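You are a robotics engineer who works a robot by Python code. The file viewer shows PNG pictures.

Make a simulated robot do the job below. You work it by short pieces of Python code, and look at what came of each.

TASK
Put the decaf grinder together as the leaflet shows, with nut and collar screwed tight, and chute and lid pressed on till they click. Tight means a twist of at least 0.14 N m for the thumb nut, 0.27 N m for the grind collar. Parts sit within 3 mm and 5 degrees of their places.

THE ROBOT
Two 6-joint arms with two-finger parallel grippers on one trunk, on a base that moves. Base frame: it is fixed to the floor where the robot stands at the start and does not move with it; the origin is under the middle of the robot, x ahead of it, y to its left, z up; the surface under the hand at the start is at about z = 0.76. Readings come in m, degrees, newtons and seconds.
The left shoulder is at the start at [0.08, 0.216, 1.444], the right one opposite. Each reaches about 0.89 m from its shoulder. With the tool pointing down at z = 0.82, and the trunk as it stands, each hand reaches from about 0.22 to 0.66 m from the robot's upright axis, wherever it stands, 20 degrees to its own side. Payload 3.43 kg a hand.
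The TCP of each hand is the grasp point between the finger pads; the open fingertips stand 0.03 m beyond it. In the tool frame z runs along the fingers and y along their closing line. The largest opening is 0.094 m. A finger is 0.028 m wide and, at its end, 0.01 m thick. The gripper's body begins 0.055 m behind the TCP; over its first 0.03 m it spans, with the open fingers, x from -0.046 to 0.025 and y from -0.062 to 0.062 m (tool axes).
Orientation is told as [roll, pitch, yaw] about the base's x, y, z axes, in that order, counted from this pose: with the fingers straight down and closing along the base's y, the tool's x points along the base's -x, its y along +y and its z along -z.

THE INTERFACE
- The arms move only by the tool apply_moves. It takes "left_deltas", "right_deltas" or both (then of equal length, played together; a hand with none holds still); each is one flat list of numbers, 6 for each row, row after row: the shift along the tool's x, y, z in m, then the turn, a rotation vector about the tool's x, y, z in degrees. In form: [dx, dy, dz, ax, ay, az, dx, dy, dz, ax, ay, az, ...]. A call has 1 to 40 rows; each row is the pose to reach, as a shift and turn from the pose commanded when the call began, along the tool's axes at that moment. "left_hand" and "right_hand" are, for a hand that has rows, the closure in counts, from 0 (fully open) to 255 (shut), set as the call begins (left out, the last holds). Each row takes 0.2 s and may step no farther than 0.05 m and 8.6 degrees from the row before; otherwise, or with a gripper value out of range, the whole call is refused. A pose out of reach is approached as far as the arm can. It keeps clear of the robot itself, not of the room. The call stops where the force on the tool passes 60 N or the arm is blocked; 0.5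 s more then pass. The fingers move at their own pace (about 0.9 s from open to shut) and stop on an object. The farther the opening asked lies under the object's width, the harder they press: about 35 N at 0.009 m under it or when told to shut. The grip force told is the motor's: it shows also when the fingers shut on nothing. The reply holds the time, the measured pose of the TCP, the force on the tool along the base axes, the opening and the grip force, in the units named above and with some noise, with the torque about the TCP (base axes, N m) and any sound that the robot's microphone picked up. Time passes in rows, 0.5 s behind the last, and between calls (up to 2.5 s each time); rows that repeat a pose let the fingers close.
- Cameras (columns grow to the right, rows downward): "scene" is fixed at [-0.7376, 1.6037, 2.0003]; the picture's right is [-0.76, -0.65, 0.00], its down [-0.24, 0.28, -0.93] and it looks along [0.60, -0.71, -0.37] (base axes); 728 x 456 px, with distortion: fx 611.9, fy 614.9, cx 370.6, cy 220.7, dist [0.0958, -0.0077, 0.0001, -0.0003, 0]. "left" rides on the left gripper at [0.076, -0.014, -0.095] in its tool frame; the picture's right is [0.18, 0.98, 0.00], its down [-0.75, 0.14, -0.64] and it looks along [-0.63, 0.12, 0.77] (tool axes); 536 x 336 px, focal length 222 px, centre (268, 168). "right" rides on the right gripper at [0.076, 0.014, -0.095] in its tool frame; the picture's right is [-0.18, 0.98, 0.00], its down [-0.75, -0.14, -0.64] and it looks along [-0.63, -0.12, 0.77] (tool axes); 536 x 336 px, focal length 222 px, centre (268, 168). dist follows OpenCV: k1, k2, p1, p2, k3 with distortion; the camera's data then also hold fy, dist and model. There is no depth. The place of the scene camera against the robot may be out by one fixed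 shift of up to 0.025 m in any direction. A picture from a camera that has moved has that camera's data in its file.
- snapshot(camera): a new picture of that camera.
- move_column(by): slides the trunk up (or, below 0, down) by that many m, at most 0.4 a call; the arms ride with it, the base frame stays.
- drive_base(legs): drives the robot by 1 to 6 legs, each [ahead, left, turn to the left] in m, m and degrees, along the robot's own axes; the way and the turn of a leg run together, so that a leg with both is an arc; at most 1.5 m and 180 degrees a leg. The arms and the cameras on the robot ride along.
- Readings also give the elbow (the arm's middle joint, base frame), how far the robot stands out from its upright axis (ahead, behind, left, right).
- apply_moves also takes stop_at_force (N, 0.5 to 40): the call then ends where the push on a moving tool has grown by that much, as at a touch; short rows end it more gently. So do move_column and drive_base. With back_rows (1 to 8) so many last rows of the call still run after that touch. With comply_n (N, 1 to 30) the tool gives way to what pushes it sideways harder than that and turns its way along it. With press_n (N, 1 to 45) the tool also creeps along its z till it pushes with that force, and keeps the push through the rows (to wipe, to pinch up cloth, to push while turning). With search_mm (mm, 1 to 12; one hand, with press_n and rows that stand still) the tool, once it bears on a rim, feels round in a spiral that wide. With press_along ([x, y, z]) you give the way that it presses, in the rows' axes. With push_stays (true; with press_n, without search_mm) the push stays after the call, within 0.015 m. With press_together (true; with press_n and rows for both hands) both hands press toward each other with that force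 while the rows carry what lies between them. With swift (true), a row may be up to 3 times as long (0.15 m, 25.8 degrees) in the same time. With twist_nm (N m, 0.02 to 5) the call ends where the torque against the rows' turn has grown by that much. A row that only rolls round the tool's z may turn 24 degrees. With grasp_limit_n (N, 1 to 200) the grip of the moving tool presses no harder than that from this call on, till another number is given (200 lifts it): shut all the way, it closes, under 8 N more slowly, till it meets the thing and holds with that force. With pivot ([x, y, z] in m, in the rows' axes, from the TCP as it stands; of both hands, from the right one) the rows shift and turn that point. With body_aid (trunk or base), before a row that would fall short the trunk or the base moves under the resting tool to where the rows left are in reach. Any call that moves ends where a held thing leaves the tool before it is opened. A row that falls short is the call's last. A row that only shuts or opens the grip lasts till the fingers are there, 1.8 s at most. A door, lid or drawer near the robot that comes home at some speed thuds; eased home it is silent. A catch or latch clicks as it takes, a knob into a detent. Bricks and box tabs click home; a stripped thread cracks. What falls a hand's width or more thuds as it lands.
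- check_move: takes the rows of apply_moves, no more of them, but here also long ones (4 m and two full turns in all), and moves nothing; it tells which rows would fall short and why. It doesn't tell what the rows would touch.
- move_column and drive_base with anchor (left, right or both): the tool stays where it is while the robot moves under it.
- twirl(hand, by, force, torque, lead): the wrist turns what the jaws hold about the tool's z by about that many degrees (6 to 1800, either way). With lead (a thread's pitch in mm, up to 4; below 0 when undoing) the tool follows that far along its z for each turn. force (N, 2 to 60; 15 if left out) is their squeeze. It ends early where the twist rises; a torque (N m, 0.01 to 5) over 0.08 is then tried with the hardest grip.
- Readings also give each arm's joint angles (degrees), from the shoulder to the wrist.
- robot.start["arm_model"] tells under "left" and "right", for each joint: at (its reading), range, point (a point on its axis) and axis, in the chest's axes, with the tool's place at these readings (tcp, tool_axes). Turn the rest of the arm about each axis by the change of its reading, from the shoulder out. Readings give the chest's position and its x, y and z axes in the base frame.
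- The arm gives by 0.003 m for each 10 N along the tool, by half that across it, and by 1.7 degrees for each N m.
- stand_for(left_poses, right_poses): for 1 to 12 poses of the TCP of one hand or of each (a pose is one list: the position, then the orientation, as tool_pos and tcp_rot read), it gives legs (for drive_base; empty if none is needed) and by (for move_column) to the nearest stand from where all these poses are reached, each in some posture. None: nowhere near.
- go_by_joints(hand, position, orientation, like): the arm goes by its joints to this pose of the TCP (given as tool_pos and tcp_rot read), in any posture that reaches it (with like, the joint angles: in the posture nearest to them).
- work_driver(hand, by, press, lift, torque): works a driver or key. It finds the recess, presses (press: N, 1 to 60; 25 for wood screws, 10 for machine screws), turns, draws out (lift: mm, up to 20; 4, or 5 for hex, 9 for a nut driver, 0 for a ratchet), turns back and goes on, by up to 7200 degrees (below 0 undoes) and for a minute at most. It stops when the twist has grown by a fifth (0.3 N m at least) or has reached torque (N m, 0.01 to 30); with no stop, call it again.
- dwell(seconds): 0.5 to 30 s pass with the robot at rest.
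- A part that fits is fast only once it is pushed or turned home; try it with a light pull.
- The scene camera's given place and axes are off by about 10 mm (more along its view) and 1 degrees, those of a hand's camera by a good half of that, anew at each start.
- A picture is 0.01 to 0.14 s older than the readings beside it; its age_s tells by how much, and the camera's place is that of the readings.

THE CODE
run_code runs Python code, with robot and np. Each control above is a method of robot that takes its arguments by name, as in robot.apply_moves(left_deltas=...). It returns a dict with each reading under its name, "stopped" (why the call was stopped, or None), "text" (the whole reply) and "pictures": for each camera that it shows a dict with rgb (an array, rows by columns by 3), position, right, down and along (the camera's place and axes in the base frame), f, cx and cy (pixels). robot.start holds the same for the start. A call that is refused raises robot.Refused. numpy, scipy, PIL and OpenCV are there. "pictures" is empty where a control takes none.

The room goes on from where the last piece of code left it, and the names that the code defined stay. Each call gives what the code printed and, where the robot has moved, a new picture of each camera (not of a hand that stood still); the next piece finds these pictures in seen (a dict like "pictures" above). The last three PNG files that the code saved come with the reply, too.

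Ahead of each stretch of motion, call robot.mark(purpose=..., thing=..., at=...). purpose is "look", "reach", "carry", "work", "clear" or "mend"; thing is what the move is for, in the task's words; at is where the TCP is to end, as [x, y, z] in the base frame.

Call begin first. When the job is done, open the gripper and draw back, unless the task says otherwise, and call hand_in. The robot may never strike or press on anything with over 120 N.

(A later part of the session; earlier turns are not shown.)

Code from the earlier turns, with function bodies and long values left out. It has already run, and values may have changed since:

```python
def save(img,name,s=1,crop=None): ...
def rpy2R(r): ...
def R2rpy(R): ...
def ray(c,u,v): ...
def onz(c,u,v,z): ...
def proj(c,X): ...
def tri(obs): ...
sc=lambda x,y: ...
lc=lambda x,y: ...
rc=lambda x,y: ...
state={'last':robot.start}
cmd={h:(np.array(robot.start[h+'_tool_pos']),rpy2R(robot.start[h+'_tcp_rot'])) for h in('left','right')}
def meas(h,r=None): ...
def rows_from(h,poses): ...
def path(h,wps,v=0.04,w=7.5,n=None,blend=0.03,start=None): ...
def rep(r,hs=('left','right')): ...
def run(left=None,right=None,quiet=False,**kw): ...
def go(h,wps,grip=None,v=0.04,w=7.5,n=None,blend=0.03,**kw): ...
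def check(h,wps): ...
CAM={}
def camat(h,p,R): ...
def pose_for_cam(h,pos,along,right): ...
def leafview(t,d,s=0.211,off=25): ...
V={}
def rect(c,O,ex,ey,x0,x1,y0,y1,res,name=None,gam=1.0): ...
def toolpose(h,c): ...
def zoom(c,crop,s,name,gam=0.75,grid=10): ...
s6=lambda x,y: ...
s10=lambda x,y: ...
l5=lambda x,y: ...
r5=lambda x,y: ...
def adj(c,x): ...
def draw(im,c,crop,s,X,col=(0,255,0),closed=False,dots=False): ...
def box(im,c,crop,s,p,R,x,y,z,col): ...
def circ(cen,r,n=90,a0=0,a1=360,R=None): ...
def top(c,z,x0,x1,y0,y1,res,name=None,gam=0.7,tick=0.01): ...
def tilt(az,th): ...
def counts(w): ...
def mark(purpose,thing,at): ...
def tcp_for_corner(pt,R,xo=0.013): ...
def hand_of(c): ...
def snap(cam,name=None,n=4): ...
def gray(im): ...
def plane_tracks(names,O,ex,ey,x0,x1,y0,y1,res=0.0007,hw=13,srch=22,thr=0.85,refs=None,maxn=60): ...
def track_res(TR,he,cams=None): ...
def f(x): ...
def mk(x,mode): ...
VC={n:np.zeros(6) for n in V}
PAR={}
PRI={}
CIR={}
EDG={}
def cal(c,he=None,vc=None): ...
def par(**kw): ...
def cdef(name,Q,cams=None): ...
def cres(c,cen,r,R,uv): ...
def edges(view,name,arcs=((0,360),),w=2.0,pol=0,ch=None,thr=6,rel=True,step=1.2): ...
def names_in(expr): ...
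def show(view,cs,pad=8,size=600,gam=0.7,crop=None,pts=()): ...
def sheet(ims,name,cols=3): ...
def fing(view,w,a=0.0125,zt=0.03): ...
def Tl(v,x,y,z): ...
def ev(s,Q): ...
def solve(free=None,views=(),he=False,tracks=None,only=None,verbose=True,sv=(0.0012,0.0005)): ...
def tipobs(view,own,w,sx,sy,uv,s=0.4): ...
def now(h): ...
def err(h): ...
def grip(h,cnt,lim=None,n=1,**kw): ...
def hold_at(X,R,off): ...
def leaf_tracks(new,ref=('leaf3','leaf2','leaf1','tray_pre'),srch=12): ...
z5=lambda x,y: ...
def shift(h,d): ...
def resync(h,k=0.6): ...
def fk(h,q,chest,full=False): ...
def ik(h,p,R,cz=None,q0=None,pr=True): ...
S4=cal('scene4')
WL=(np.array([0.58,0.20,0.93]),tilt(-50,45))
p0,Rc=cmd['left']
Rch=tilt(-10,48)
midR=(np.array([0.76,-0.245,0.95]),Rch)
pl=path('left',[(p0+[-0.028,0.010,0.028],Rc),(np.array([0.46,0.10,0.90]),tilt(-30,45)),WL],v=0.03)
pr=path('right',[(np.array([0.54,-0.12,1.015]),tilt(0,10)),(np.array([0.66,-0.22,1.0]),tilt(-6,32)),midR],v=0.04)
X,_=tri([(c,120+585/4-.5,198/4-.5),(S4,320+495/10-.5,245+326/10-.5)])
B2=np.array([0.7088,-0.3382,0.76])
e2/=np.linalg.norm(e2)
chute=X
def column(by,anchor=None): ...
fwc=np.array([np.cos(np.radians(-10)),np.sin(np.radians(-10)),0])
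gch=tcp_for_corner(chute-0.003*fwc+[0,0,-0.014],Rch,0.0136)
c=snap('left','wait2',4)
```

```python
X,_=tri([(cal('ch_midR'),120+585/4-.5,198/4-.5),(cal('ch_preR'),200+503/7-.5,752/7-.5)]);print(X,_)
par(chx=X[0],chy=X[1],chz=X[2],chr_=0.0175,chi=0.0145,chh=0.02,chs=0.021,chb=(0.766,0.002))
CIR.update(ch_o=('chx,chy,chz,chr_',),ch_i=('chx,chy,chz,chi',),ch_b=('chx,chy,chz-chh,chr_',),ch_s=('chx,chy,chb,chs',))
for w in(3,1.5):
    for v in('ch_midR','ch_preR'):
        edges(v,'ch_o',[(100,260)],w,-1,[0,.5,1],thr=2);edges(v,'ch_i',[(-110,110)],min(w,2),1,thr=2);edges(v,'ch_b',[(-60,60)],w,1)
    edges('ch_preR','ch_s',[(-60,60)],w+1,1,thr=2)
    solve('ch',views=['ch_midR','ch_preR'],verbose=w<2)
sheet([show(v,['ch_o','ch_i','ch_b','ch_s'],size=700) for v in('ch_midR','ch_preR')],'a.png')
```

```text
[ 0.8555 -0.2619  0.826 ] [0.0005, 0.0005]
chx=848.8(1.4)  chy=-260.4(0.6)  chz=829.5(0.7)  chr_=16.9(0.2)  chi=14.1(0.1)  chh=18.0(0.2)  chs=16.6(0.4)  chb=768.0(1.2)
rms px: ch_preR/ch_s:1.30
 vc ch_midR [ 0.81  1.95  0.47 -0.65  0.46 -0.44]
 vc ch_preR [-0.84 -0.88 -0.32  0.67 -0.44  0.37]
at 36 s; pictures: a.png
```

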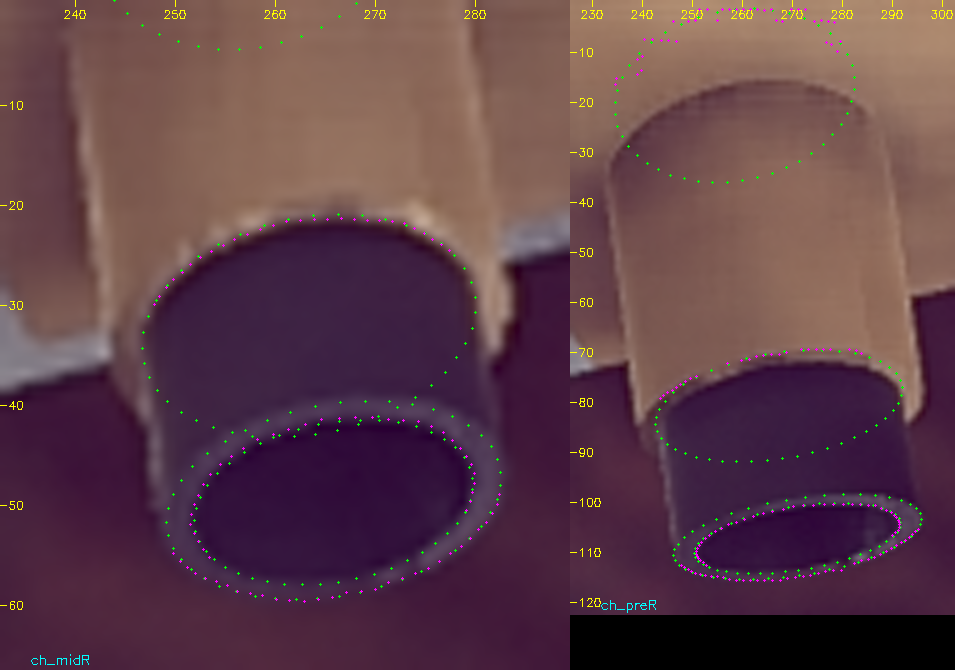

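```python
z7=lambda x,y:(200+x/7-.5,y/7-.5)
EDG[('ch_preR','ch_s')]=np.array([z7(*q) for q in[(240,222),(280,177),(340,139),(400,118),(460,111),(520,118),(570,138),(600,163)]])
EDG[('ch_preR','ch_b')]=np.array([z7(*q) for q in[(320,575),(360,544),(420,520),(500,504),(570,505),(620,520),(642,545)]])
par(chx=0.862,chy=-0.2635,chz=0.823,chr_=0.0185,chi=0.015,chh=0.019,chs=0.023,chb=(0.768,0.0015))
VC['ch_midR']=np.zeros(6);VC['ch_preR']=np.zeros(6)
for k in[k for k in EDG if k[1] in('ch_o','ch_i')]: del EDG[k]
z4=lambda x,y:(120+x/4-.5,y/4-.5)
EDG[('ch_midR','ch_o')]=np.array([z4(*q) for q in[(516,205),(530,229),(570,239),(620,228),(654,187),(600,158),(540,172)]])
EDG[('ch_preR','ch_o')]=np.array([z7(*q) for q in[(328,775),(360,803),(450,812),(550,797),(640,765),(675,728),(640,697),(560,692),(450,710),(370,740)]])
solve('ch',views=['ch_midR','ch_preR'])
for w in(1.5,1.2):
    for v in('ch_midR','ch_preR'):
        edges(v,'ch_o',[(100,260)],w,-1,[0,.5,1],thr=2);edges(v,'ch_i',[(-110,110)],w,1,thr=2);edges(v,'ch_b',[(-60,60)],w,1)
    edges('ch_preR','ch_s',[(-60,60)],w,1,thr=2)
    solve('ch',views=['ch_midR','ch_preR'],verbose=w<1.4)
sheet([show(v,['ch_o','ch_i','ch_b','ch_s'],size=700) for v in('ch_midR','ch_preR')]+[show('right0',['ch_s'],size=400),show('scene4',['ch_o','ch_s'],size=400)],'a.png',4)
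```

```text
chx=859.1(1.6)  chy=-262.8(0.6)  chz=824.9(0.7)  chr_=18.1(0.2)  chi=15.0(20.0)  chh=18.0(0.2)  chs=20.4(0.4)  chb=770.5(1.1)
rms px: 
 vc ch_midR [ 0.38 -0.08  0.46 -0.13  0.34  0.2 ]
 vc ch_preR [ 0.33  0.35 -0.33  0.14 -0.34 -0.45]
chx=859.9(1.4)  chy=-263.1(0.5)  chz=824.6(0.7)  chr_=18.0(0.2)  chi=15.0(0.1)  chh=18.2(0.2)  chs=20.8(0.3)  chb=769.9(1.0)
rms px: 
 vc ch_midR [ 0.3  -0.2   0.38 -0.04  0.28  0.2 ]
 vc ch_preR [-0.18  0.99 -0.28  0.05 -0.27 -0.4 ]
at 36 s; pictures: a.png
```

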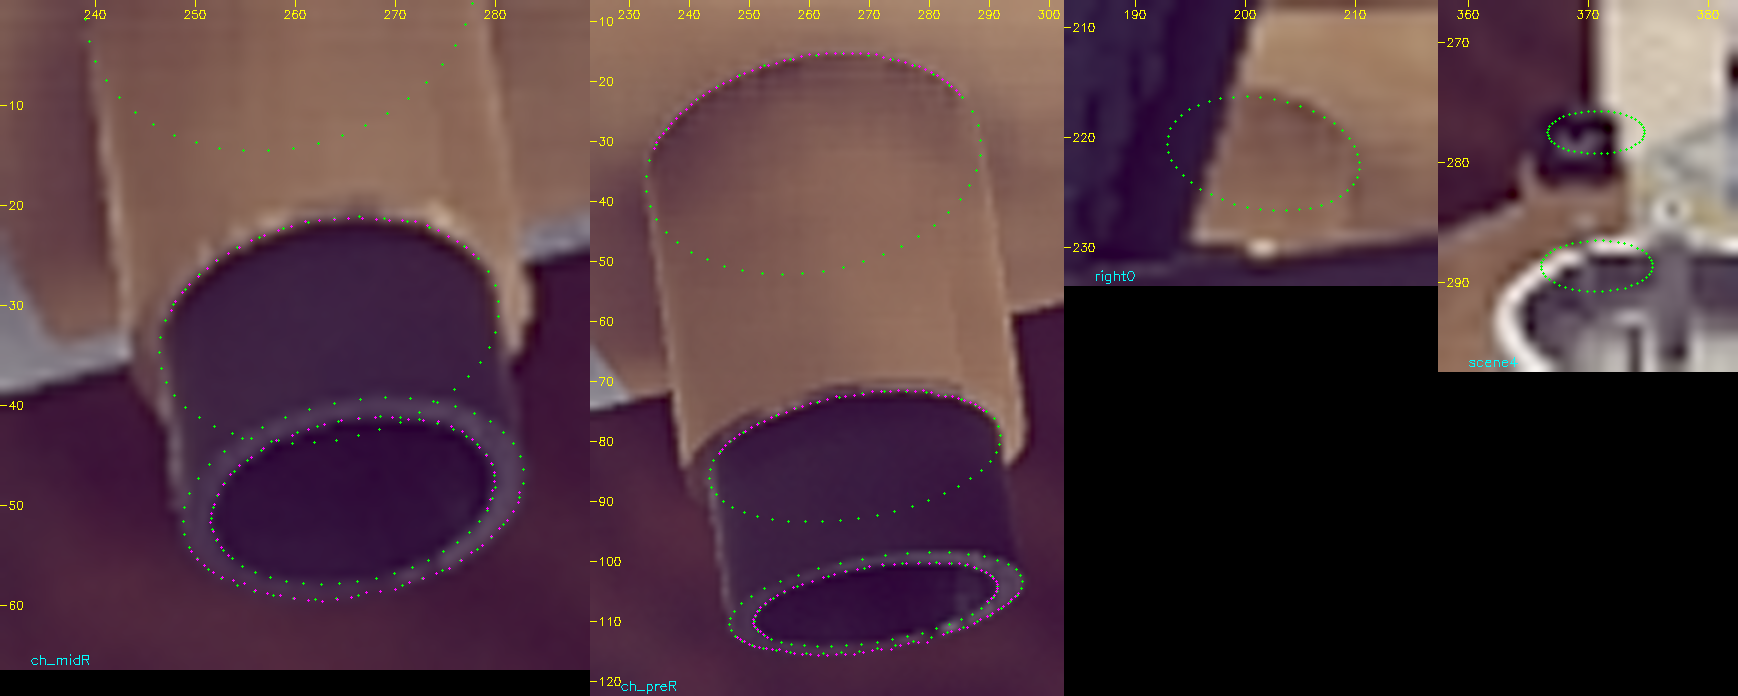

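```python
resync('right',0.6)
chute=np.array([PAR['chx']+0.001,PAR['chy'],PAR['chz']-0.0003])
gch=tcp_for_corner(chute-0.001*fwc+[0,0,-0.0145],Rch,0.0136)
mark('reach','chute',gch)
r=go('right',[(gch,Rch)],v=0.015,quiet=True)
err('right')
r=grip('right',255,200)
c=snap('right','ch_heldR',4)
sheet([show('ch_heldR',['ch_o','ch_b','ch_s'],size=900,pad=30,gam=0.5)],'a.png')
```

```text
now right [ 0.8477 -0.2602  0.8399] [ -0.02 -47.94 -10.39] now-cmd mm [ 0.8  0.4 -0.1] [-0.01  0.06 -0.41]
t 38.6 stopped: None
  right [0.8459, -0.2617, 0.8389] [0.3, -48.2, -10.6] F [0.3, -0.2, 0.9] T [0.0, -0.02, -0.03] w 0.0348 g 35.4 q [1.7, 49.3, 0.0, 40.2, -9.4, -42.0, 13.0]
  | right joints allow a turn about the tool's z of: [160.0, -180.0]
at 39 s; pictures: scene, right, a.png
```

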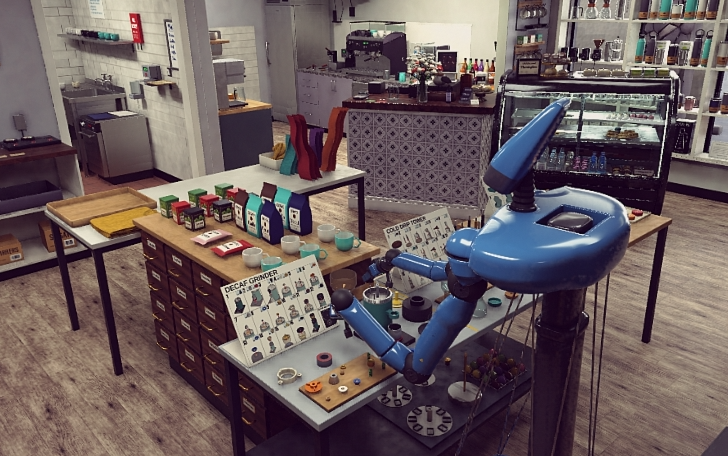

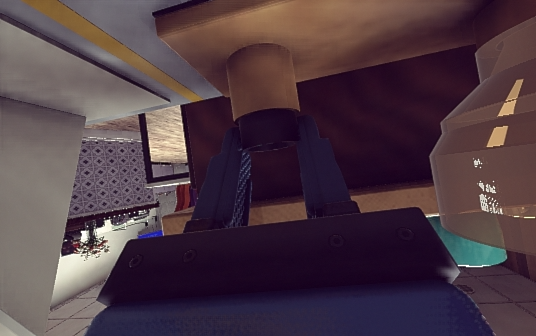

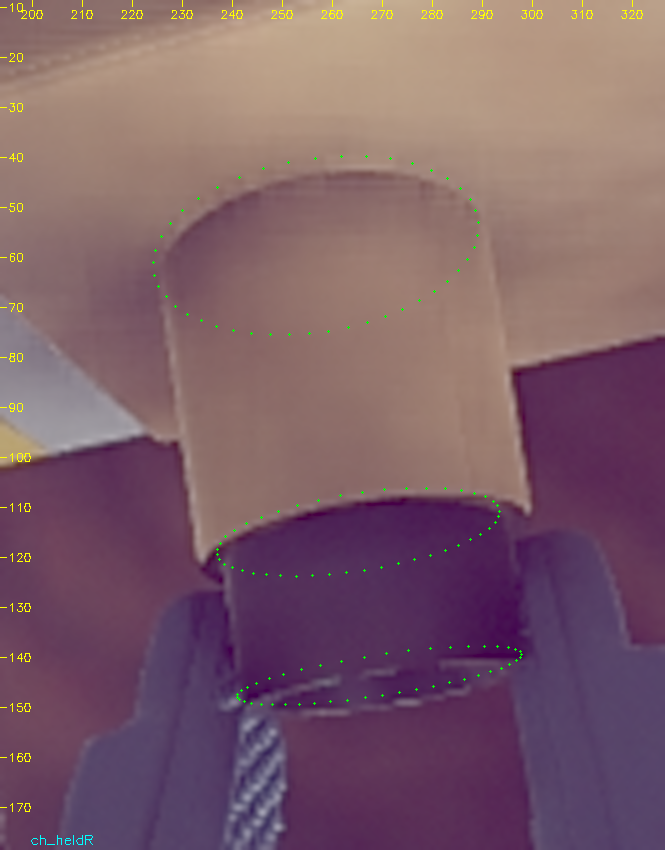

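```python
pg,Rg=now('right')
mark('carry','chute',[0.49,0.01,0.92])
r=column(0.177,'left')
c=snap('right','ch_upR',4)
zoom(V['ch_upR'],(210,30,330,170),7,'a.png',0.6);
```

```text
t 41.6 stopped: None
  left [0.5795, 0.2006, 0.9285] [-0.3, -44.9, -49.7] F [1.2, 0.1, -0.7] T [0.02, 0.02, 0.0] w 0.0626 g 0.0 q [13.0, 9.8, 0.0, 91.1, 39.8, -79.7, -62.7]
  right [0.847, -0.2603, 1.0157] [0.2, -48.0, -10.5] F [0.7, 0.0, 0.2] T [-0.01, 0.03, 0.0] w 0.0348 g 34.9 q [1.7, 49.3, 0.0, 40.1, -9.5, -42.1, 13.0]
  chest [-0.0004, -0.0006, 1.4005]
  moved left [-1.5 -1.6  0. ]
  moved right [ -1.2   0.  175.1]
at 42 s; pictures: scene, right, a.png
```

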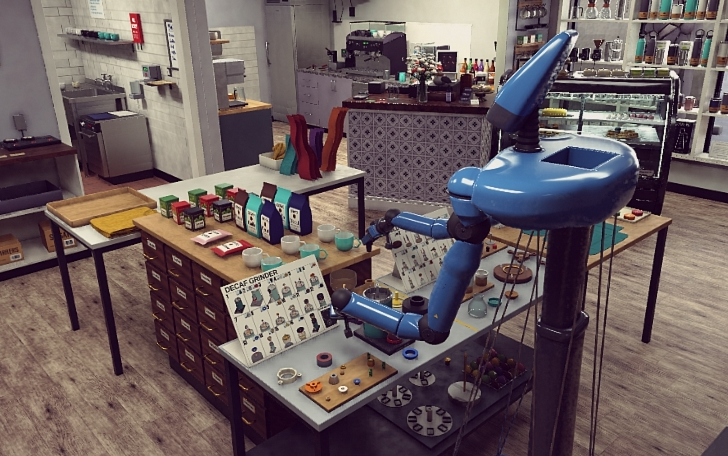

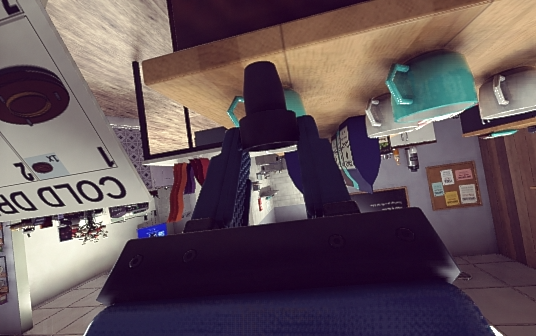

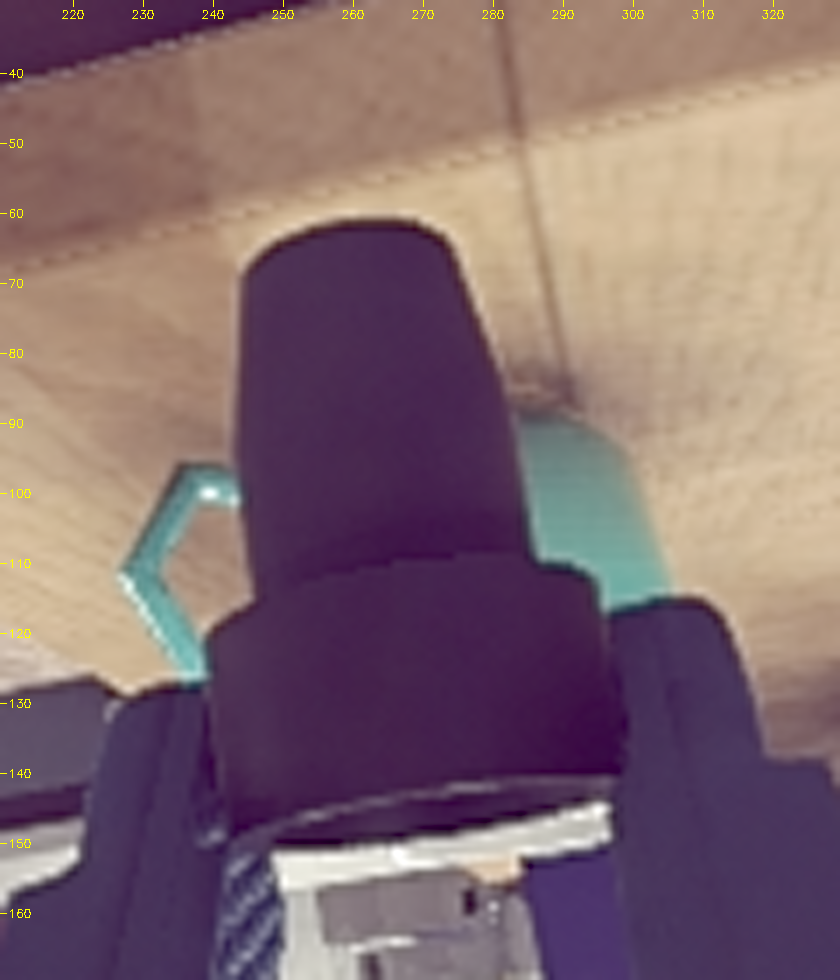

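```python
p,R=cal('ch_upR')['tp']; X=p+R@(Rg.T@(chute-pg))
par(c2x=X[0],c2y=X[1],c2z=X[2],c2l=0.031,c2r=0.0095);PRI['chr_']=(0.018,0.0002)
CIR.update(c2_o=('c2x,c2y,c2z,0.018',),c2_b=('c2x,c2y,c2z-chh,0.018',),c2_t=('c2x,c2y,c2z-chh-c2l,c2r',))
for w in(3,1.5):
    edges('ch_upR','c2_o',[(130,240)],w,1);edges('ch_upR','c2_b',[(-85,-55),(55,85)],w,0,thr=3);edges('ch_upR','c2_t',[(-70,70)],w+1,1)
    solve('c2',verbose=w<2)
im=show('ch_upR',['c2_o','c2_b','c2_t'],size=600)
off=R.T@(np.array([PAR['c2x'],PAR['c2y'],PAR['c2z']])-p);print(off,Rg.T@(chute-pg))
Rq=tilt(15,48);ring=np.array([PAR['sex'],PAR['sey'],PAR['tez']])
hov=hold_at(ring+[0,0,0.018+0.031+0.007],Rq,off)
ik('right',*hov);ik('right',*hold_at(ring+[0,0,0.018],Rq,off))
r=go('right',[hold_at([0.60,-0.19,0.985],tilt(0,48),off),hold_at([0.49,-0.06,0.962],tilt(10,48),off),hov],v=0.042)
err('right')
snap('right','ch_hovR',4);snap('left','ch_hov',4)
sheet([im,zoom(V['ch_hovR'],(200,0,340,160),5,None,0.6),zoom(V['ch_hov'],(0,40,140,200),5,None,0.6)],'a.png')
```

```text
c2x=859.8(0.4)  c2y=-262.6(0.1)  c2z=1001.0(0.1)  c2l=32.5(0.2)  c2r=10.0(0.2)
rms px: 
[ 0.0013 -0.0005  0.0196] [ 0.0026 -0.001   0.0207]
right [0.489 0.014 0.96 ] cz 1.4005 q [-36.  -4. 112. -17. -63.  23.] miss 0.0 elbow [ 0.09 -0.21  1.04]
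right [0.489 0.014 0.922] cz 1.4005 q [-36.  -5. 106. -19. -56.  25.] miss 0.0 elbow [ 0.08 -0.21  1.04]
t 44.9 stopped: None
  right [0.4859, 0.0123, 0.9622] [-0.5, -48.2, 15.3] F [-0.3, -0.2, 0.5] T [0.01, 0.0, 0.01] w 0.0348 g 35.3 q [-36.2, -4.8, 0.0, 112.6, -17.9, -63.0, 22.7]
  | right joints allow a turn about the tool's z of: [150.0, -190.0]
  now right [0.4854 0.0127 0.9607] [ -0.53 -48.05  15.4 ] now-cmd mm [-3.2 -1.7  0.8] [-0.33 -0.14  0.01]
at 45 s; pictures: scene, right, a.png
```

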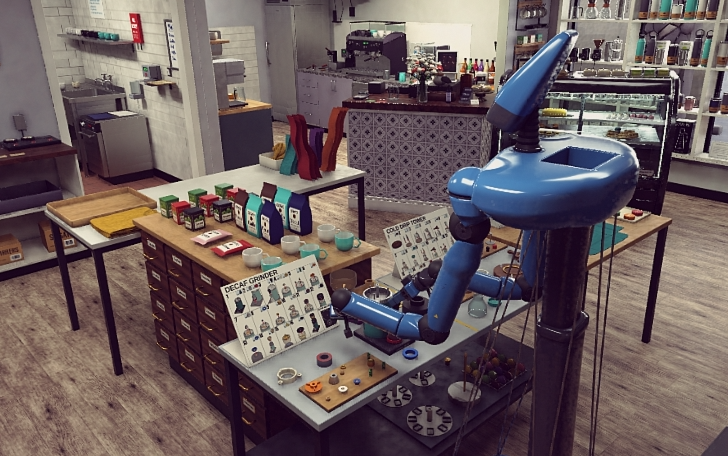

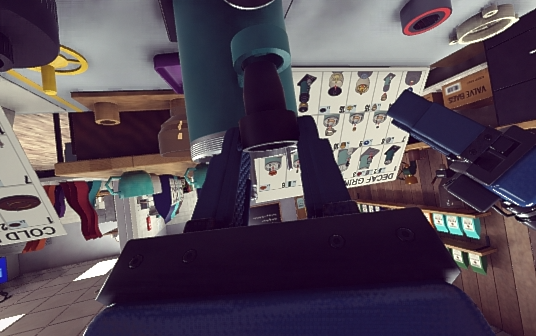

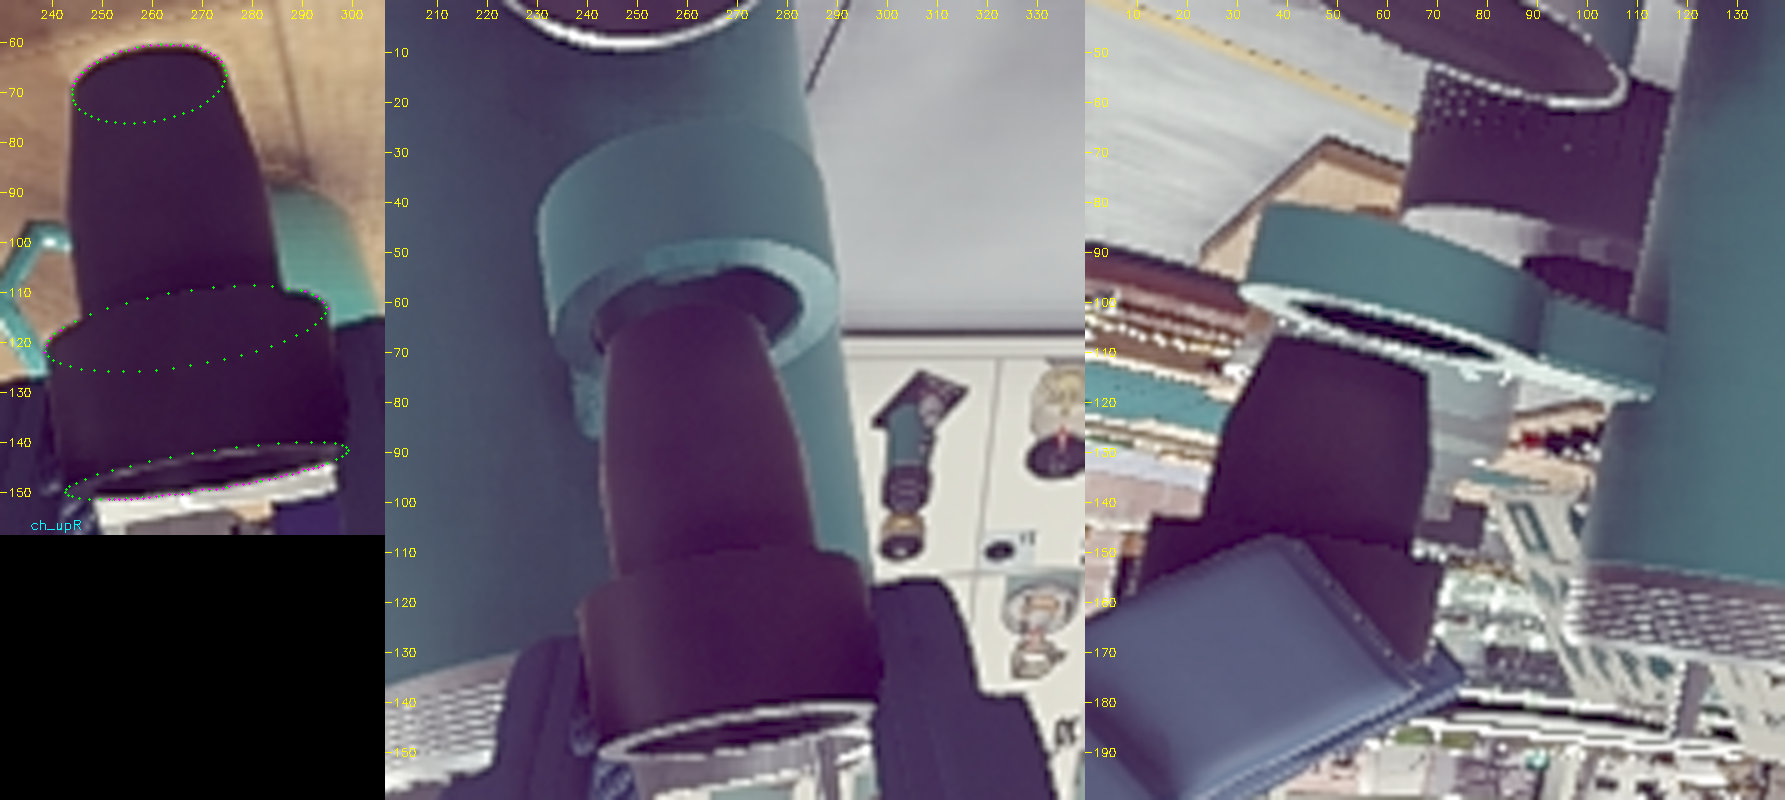

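```python
p,R=cal('ch_hovR')['tp']; X=p+R@off
par(c3x=X[0],c3y=X[1],c3z=X[2],c3a=(0,0.02),c3b=(0,0.02))
CIR.update(c3_o=('c3x,c3y,c3z,0.018,c3a,c3b',),c3_b=('c3x-c3b*chh,c3y+c3a*chh,c3z-chh,0.018,c3a,c3b',),c3_t=('c3x-c3b*(chh+c2l),c3y+c3a*(chh+c2l),c3z-chh-c2l,c2r,c3a,c3b',))
T2=leaf_tracks(['ch_hov','ch_hovR','wait1','wait2'])
solve('zzz',views=['ch_hov','ch_hovR','wait1','wait2'],tracks=T2,verbose=False)
TEAL=[0,.7,.7]
for w in(3,1.5):
    edges('ch_hovR','c3_o',[(130,240)],w,-1);edges('ch_hovR','c3_b',[(-85,-55),(55,85)],w,0,thr=3);edges('ch_hovR','c3_t',[(-70,70)],w,0,thr=2)
    edges('ch_hov','c3_t',[(-70,-30),(30,70)],w,1);edges('ch_hov','c3_b',[(-85,-55),(55,85)],w,1)
    edges('ch_hovR','te_i',[(-100,100)],min(w,2),1,TEAL);edges('ch_hovR','te_b',[(-70,70)],w,-1,TEAL,thr=2);edges('ch_hovR','te_o',[(-70,120)],min(w,2),-1,TEAL,thr=2)
    edges('ch_hov','te_o',[(-80,80)],min(w,2),-1);edges('ch_hov','te_b',[(-70,50)],w,1)
    solve('c3 te',views=['ch_hov','ch_hovR'],tracks=T2,verbose=w<2)
sheet([show(v,['c3_o','c3_b','c3_t','te_i','te_o','te_b'],size=800) for v in('ch_hovR','ch_hov')],'a.png')
print(PAR['sex'],PAR['sey'])
```

```text
tez=890.3(0.1)  teo=19.1(0.0)  tei=13.9(0.1)  tex=501.8(20.0)  tey=17.5(20.0)  teh=13.9(0.1)  c3x=496.6(0.2)  c3y=15.0(0.1)  c3z=946.2(0.1)  c3a=-6.5(3.4)  c3b=-11.3(3.9)
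rms px: cup_hov/te_o:0.77 cup_hov/te_b:0.68 ch_hov/c3_t:0.77 ch_hovR/te_b:0.59
 vc ch_hov [ 0.87 -1.15 -0.28  0.99  0.34 -1.08]
 vc ch_hovR [ 1.24 -3.01 -2.56 -0.75 -0.15 -1.67]
0.5018467824613391 0.017451739468516643
at 45 s; pictures: a.png
```

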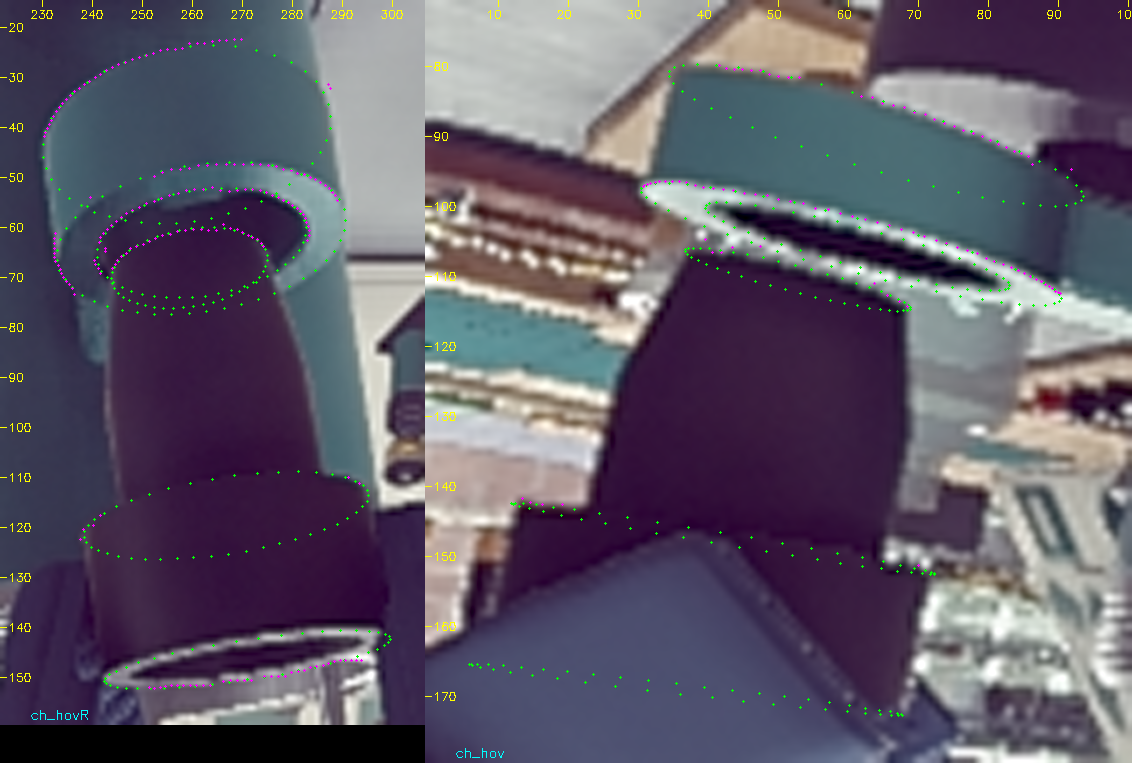

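```python
d=np.array([PAR['sex']-PAR['c3x']-0.0003,PAR['sey']-PAR['c3y']+0.0001,PAR['tez']+PAR['chh']-PAR['c3z']]);print(d)
ph,_=now('right');p0,Rc=cmd['right']
r=go('right',[(p0+[d[0],d[1],-0.005],Rc),(p0+d+[0,0,-0.001],Rc)],v=0.005,blend=0.002,stop_at_force=6)
p1,_=err('right'); print('moved',(p1-ph)*1e3)
snap('right','ch_dnR',3);snap('left','ch_dn',3)
sheet([zoom(V['ch_dnR'],(200,50,340,170),6,None,0.55),zoom(V['ch_dn'],(0,40,140,160),6,None,0.6)],'a.png')
```

```text
[ 0.005   0.0025 -0.0378]
t 47.0 stopped: None
  right [0.4905, 0.0142, 0.9244] [-0.4, -48.1, 15.2] F [-3.3, -1.3, 4.0] T [0.03, 0.04, 0.02] w 0.0348 g 35.2 q [-36.0, -4.5, 0.0, 105.6, -18.9, -56.6, 24.9]
  | right joints allow a turn about the tool's z of: [140.0, -190.0] | heard: snap
  now right [0.4918 0.0164 0.9242] [ -0.39 -48.08  15.19] now-cmd mm [-1.7 -0.6  3. ] [-0.23 -0.15 -0.1 ]
moved [  6.4348   3.6783 -36.561 ]
at 47 s; pictures: scene, right, a.png
```

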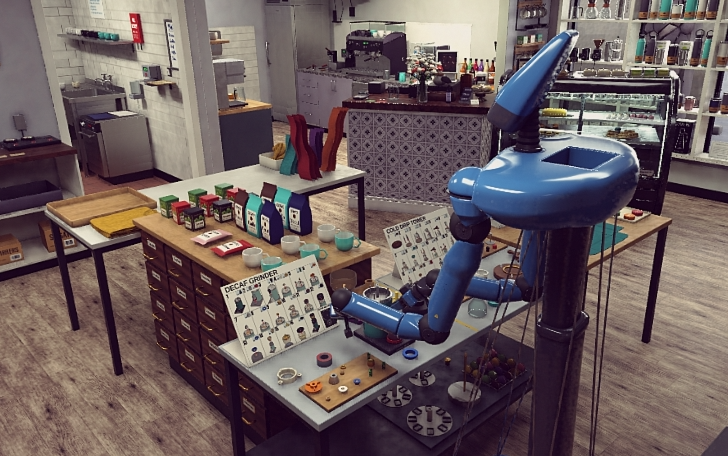

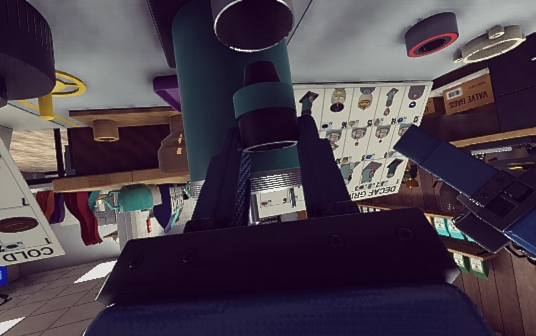

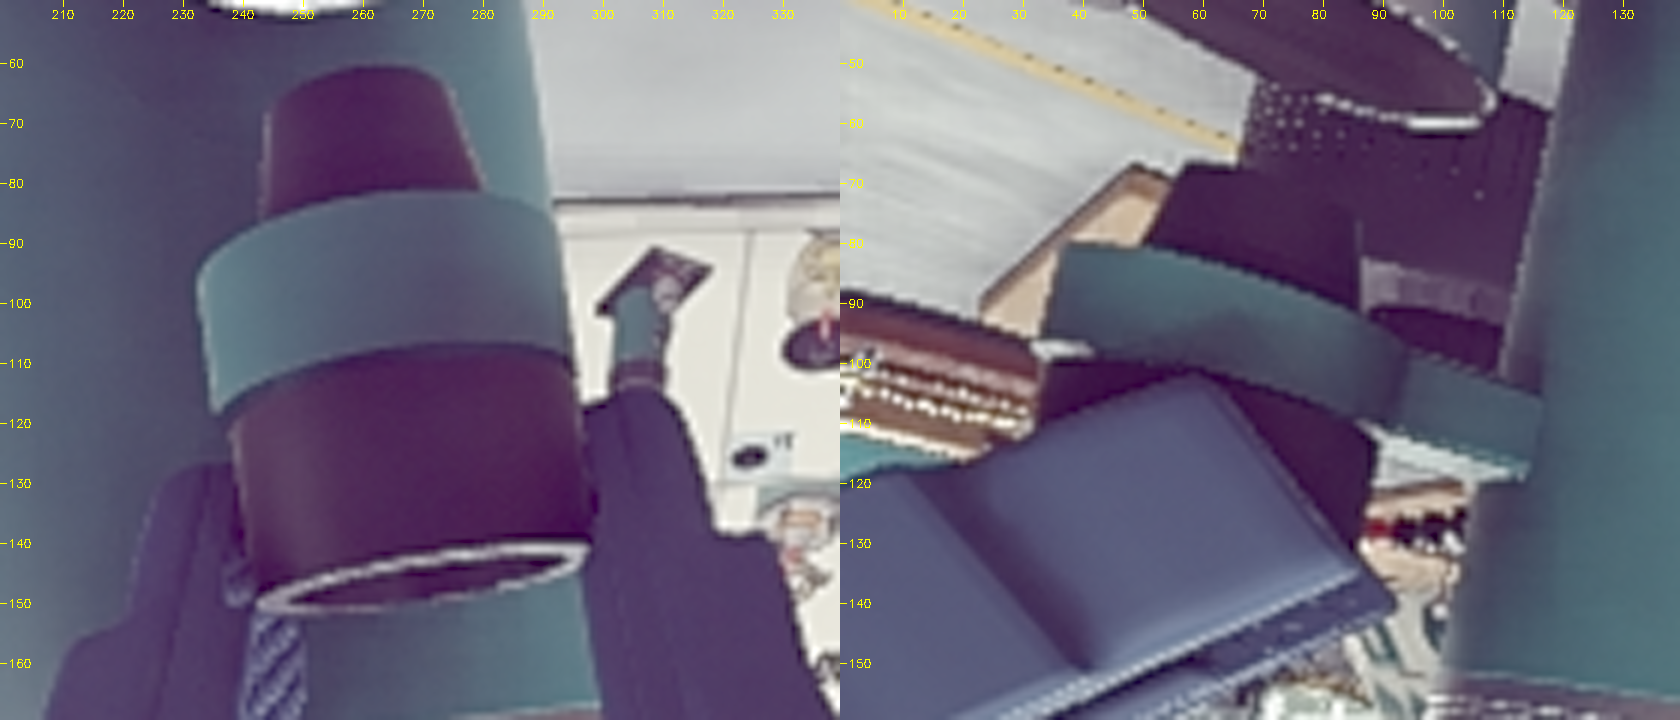

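```python
mark('work','chute',cmd['right'][0]+[0,0,0.003])
pa,_=now('right');p0,Rc=cmd['right']
r=run(right=[(p0+[-0.0005,-0.0002,z],Rc) for z in(0.001,0.002,0.0028,0.0033,0.0033,0.0033)],stop_at_force=10)
pb,_=now('right');print((pb-pa)*1e3)
snap('left','ch_pull',3)
sheet([zoom(V['ch_dn'],(0,40,140,160),6,None,0.6),zoom(V['ch_pull'],(0,40,140,160),6,None,0.6)],'a.png')
```

```text
t 48.4 stopped: None
  right [0.4914, 0.0142, 0.9234] [0.2, -48.0, 14.8] F [-2.3, -3.3, -4.8] T [0.2, -0.02, 0.0] w 0.0348 g 35.2 q [-36.0, -4.7, 0.0, 105.8, -18.7, -56.5, 25.0]
  | right joints allow a turn about the tool's z of: [140.0, -190.0]
[-0.5    -2.0254 -0.0154]
at 48 s; pictures: scene, a.png
```

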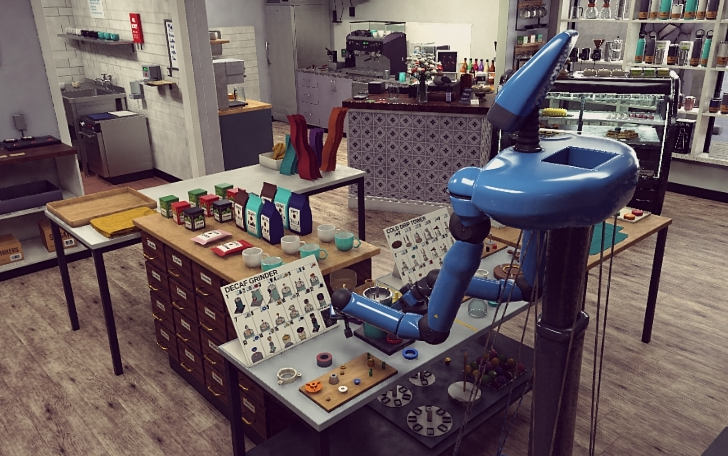

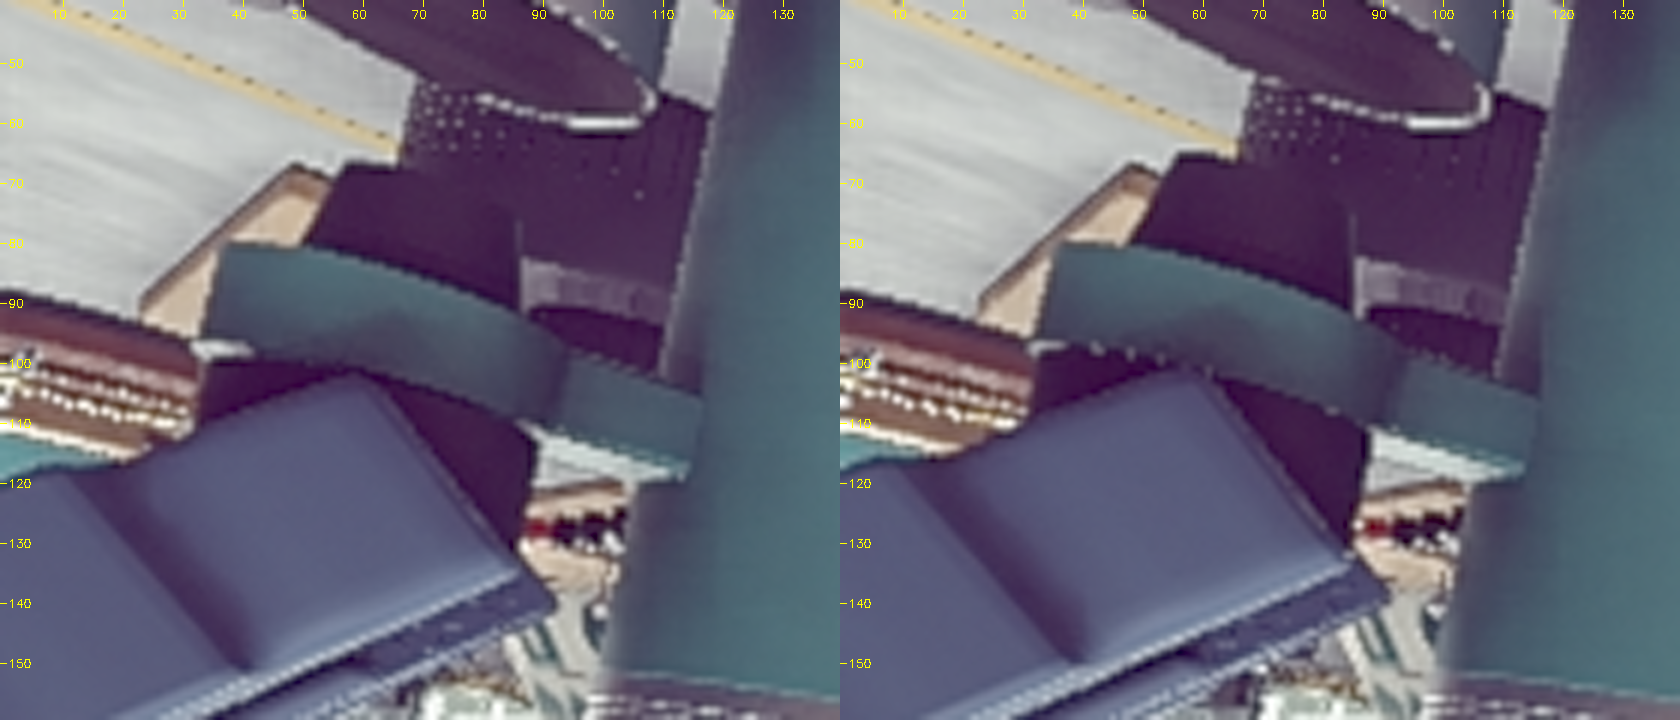

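```python
def hand_cloud(h,w=0.094):
    s=-1 if h=='left' else 1; out=[]
    def bx(x,y,z,st=0.008):
        g=np.meshgrid(*[np.linspace(a,b,max(2,int(abs(b-a)/st)+1)) for a,b in(x,y,z)]); out.append(np.stack([q.ravel() for q in g],1))
    for sy in(-1,1):
        bx((-.0138,.0138),(sy*w/2,sy*(w/2+.01)),(.01,.03),.005); bx((-.0145,.0145),(sy*w/2,sy*(w/2+.018)),(-.055,.01))
    bx((-.025,.025),(-.056,.056),(-.11,-.055)); bx((-.046,-.025),(-.025,.025),(-.12,-.062)); bx((-.04,.04),(-.04,.04),(-.245,-.11),.013)
    bx((.062,.102),(s*.014-.018,s*.014+.018),(-.125,-.082)); bx((.025,.07),(s*.014-.012,s*.014+.012),(-.13,-.105))
    return np.vstack(out)
from scipy.spatial import cKDTree
def gap(pl,wl,pr,wr):
    a=pl[0]+hand_cloud('left',wl)@pl[1].T;b=pr[0]+hand_cloud('right',wr)@pr[1].T
    return cKDTree(a).query(b)[0].min()
c=cal('right0')
shaft=np.array([0.5975,0.006])
for nm,uv in(('shaft top',(522,1036)),('pinA top',(461,1068)),('pinC top',(278,832))):
    print(nm,[onz(c,*r5(*uv),z) for z in(0.96,0.975)])
for nm,uv in(('shaft foot',(452,792)),('pinC foot',(268,710))): print(nm,[onz(c,*r5(*uv),z) for z in(0.92,0.93)])
Ro=tilt(30,35); OBS=(np.array([0.50,-0.205,1.03])-Ro@CAM['right'][0],Ro);print(OBS[0])
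co=camat('right',*OBS);print(proj(co,[[.598,.006,.975],[.598,.006,.92],[.635,0,.96],[.583,.04,.96],[.575,-.024,.96],[.598,.006,1.03]]))
ik('right',*OBS)
for az,xy in((53,(.598,.006)),(0,(.575,-.024)),(-7,(.598,.006)),(25,(.575,-.024))):
    print(az,[round(gap((np.array([*xy,z]),tilt(az,0)),0.04,OBS,0.02),3) for z in(0.95,0.98,1.02)])
ik('left',np.array([0.598,0.006,1.02]),tilt(53,0));ik('left',np.array([0.537,0.265,0.81]),tilt(53,0));ik('left',np.array([0.55,0.14,1.0]),tilt(53,0));
```

```text
shaft top [array([0.6237, 0.0108, 0.96  ]), array([0.6047, 0.0076, 0.975 ])]
pinA top [array([ 0.6312, -0.0009,  0.96  ]), array([ 0.6114, -0.0028,  0.975 ])]
pinC top [array([ 0.565 , -0.0274,  0.96  ]), array([ 0.5525, -0.0264,  0.975 ])]
shaft foot [array([0.5948, 0.006 , 0.92  ]), array([0.5866, 0.0045, 0.93  ])]
pinC foot [array([ 0.5683, -0.0274,  0.92  ]), array([ 0.5616, -0.027 ,  0.93  ])]
[ 0.6081 -0.1588  0.9958]
[[457.5598 138.2573]
 [436.7768  80.6025]
 [406.0171 139.1137]
 [496.5853 116.4072]
 [461.2536 102.4033]
 [481.9981 206.0521]]
right [ 0.608 -0.159  0.996] cz 1.4003 q [  0.  14. 102.  17. -85. -27.] miss 0.0 elbow [ 0.2  -0.22  1.06]
53 [np.float64(0.023), np.float64(0.024), np.float64(0.037)]
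0 [np.float64(0.036), np.float64(0.036), np.float64(0.04)]
-7 [np.float64(0.068), np.float64(0.068), np.float64(0.071)]
25 [np.float64(0.031), np.float64(0.031), np.float64(0.037)]
left [0.598 0.006 1.02 ] cz 1.4003 q [ -22.   38.   75.    0. -113.   75.] miss 0.0 elbow [0.31 0.12 1.14]
left [0.537 0.265 0.81 ] cz 1.4003 q [  6.  17.  70.   0. -87.  47.] miss 0.0 elbow [0.22 0.23 1.07]
left [0.55 0.14 1.  ] cz 1.4003 q [  -9.   22.   96.    0. -115.   62.] miss 13.1 elbow [0.25 0.19 1.08]
at 48 s; pictures: none, as the robot has not moved
```

```python
Ro=tilt(32,35); OBS=(np.array([0.505,-0.215,1.03])-Ro@CAM['right'][0],Ro)
mark('clear','chute',OBS[0])
r=grip('right',counts(0.048))
r=column(0.045,'left')
p0,Rc=cmd['right']
RA=tilt(53,0)
bw=np.array([0.537,0.265,0.782])
preL=(np.array([bw[0],bw[1],0.865]),RA)
pl=path('left',[(np.array([0.555,0.245,0.915]),tilt(5,15)),preL],v=0.04)
pr=path('right',[(p0+[-0.005,-0.06,0.015],tilt(20,45)),(np.array([0.54,-0.145,0.995]),tilt(27,38)),OBS],v=0.03,n=len(pl))
mark('reach','brass washer',[bw[0],bw[1],0.805])
r=run(left=pl,right=pr,left_hand=counts(0.036))
err('left');err('right')
snap('left','bw_pre',5);snap('right','obs0R',6)
zoom(V['bw_pre'],(130,0,536,170),3.5,'a.png',0.7,20);zoom(V['obs0R'],(376,30,536,190),8,'b.png',0.8);
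```

```text
t 50.0 stopped: None
  right [0.4917, 0.0141, 0.923] [0.3, -48.0, 14.8] F [0.1, 0.6, 0.2] T [-0.03, -0.02, 0.0] w 0.0478 g 0.1 q [-35.9, -4.8, 0.0, 105.8, -18.6, -56.3, 25.0]
  | right joints allow a turn about the tool's z of: [140.0, -190.0]
t 51.5 stopped: None
  left [0.579, 0.1994, 0.927] [-0.3, -44.9, -49.7] F [0.7, -0.4, 0.1] T [0.04, 0.0, -0.01] w 0.0626 g 0.1 q [13.1, 9.9, 0.0, 83.1, 41.0, -73.7, -68.0]
  right [0.4909, 0.0139, 0.9692] [0.3, -48.0, 14.8] F [-0.4, 0.0, 0.6] T [0.0, 0.03, 0.0] w 0.0478 g 0.1 q [-35.8, -4.8, 0.0, 105.9, -18.5, -56.5, 24.9]
  chest [-0.0009, 0.0007, 1.4435]
  moved left [ 0.3 -0.2 -0.1]
  moved right [-0.4  0.3 45.1]
t 55.5 stopped: None
  left [0.5382, 0.2664, 0.8664] [0.1, 0.1, 53.0] F [-0.2, 0.8, -0.1] T [0.0, -0.01, -0.03] w 0.0365 g 0.0 q [6.3, 17.2, 0.0, 72.5, 0.0, -89.7, 46.7]
  right [0.6115, -0.1644, 0.994] [0.2, -35.1, 31.6] F [0.4, -0.4, -0.6] T [0.0, -0.03, 0.03] w 0.0478 g 0.1 q [1.5, 13.0, 0.0, 94.9, 19.0, -78.3, -32.2]
  | left joints allow a turn about the tool's z of: [210.0, -120.0] | right joints allow a turn about the tool's z of: [200.0, -140.0]
  now left [0.5378 0.2653 0.8654] [-0.03  0.03 53.04] now-cmd mm [0.8 0.3 0.4] [-0.04 -0.01  0.04]
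  now right [ 0.6118 -0.1634  0.9957] [  0.34 -35.17  31.6 ] now-cmd mm [ 0.4  1.6 -0.1] [ 0.33 -0.   -0.2 ]
at 56 s; pictures: scene, right, left, a.png, b.png
```

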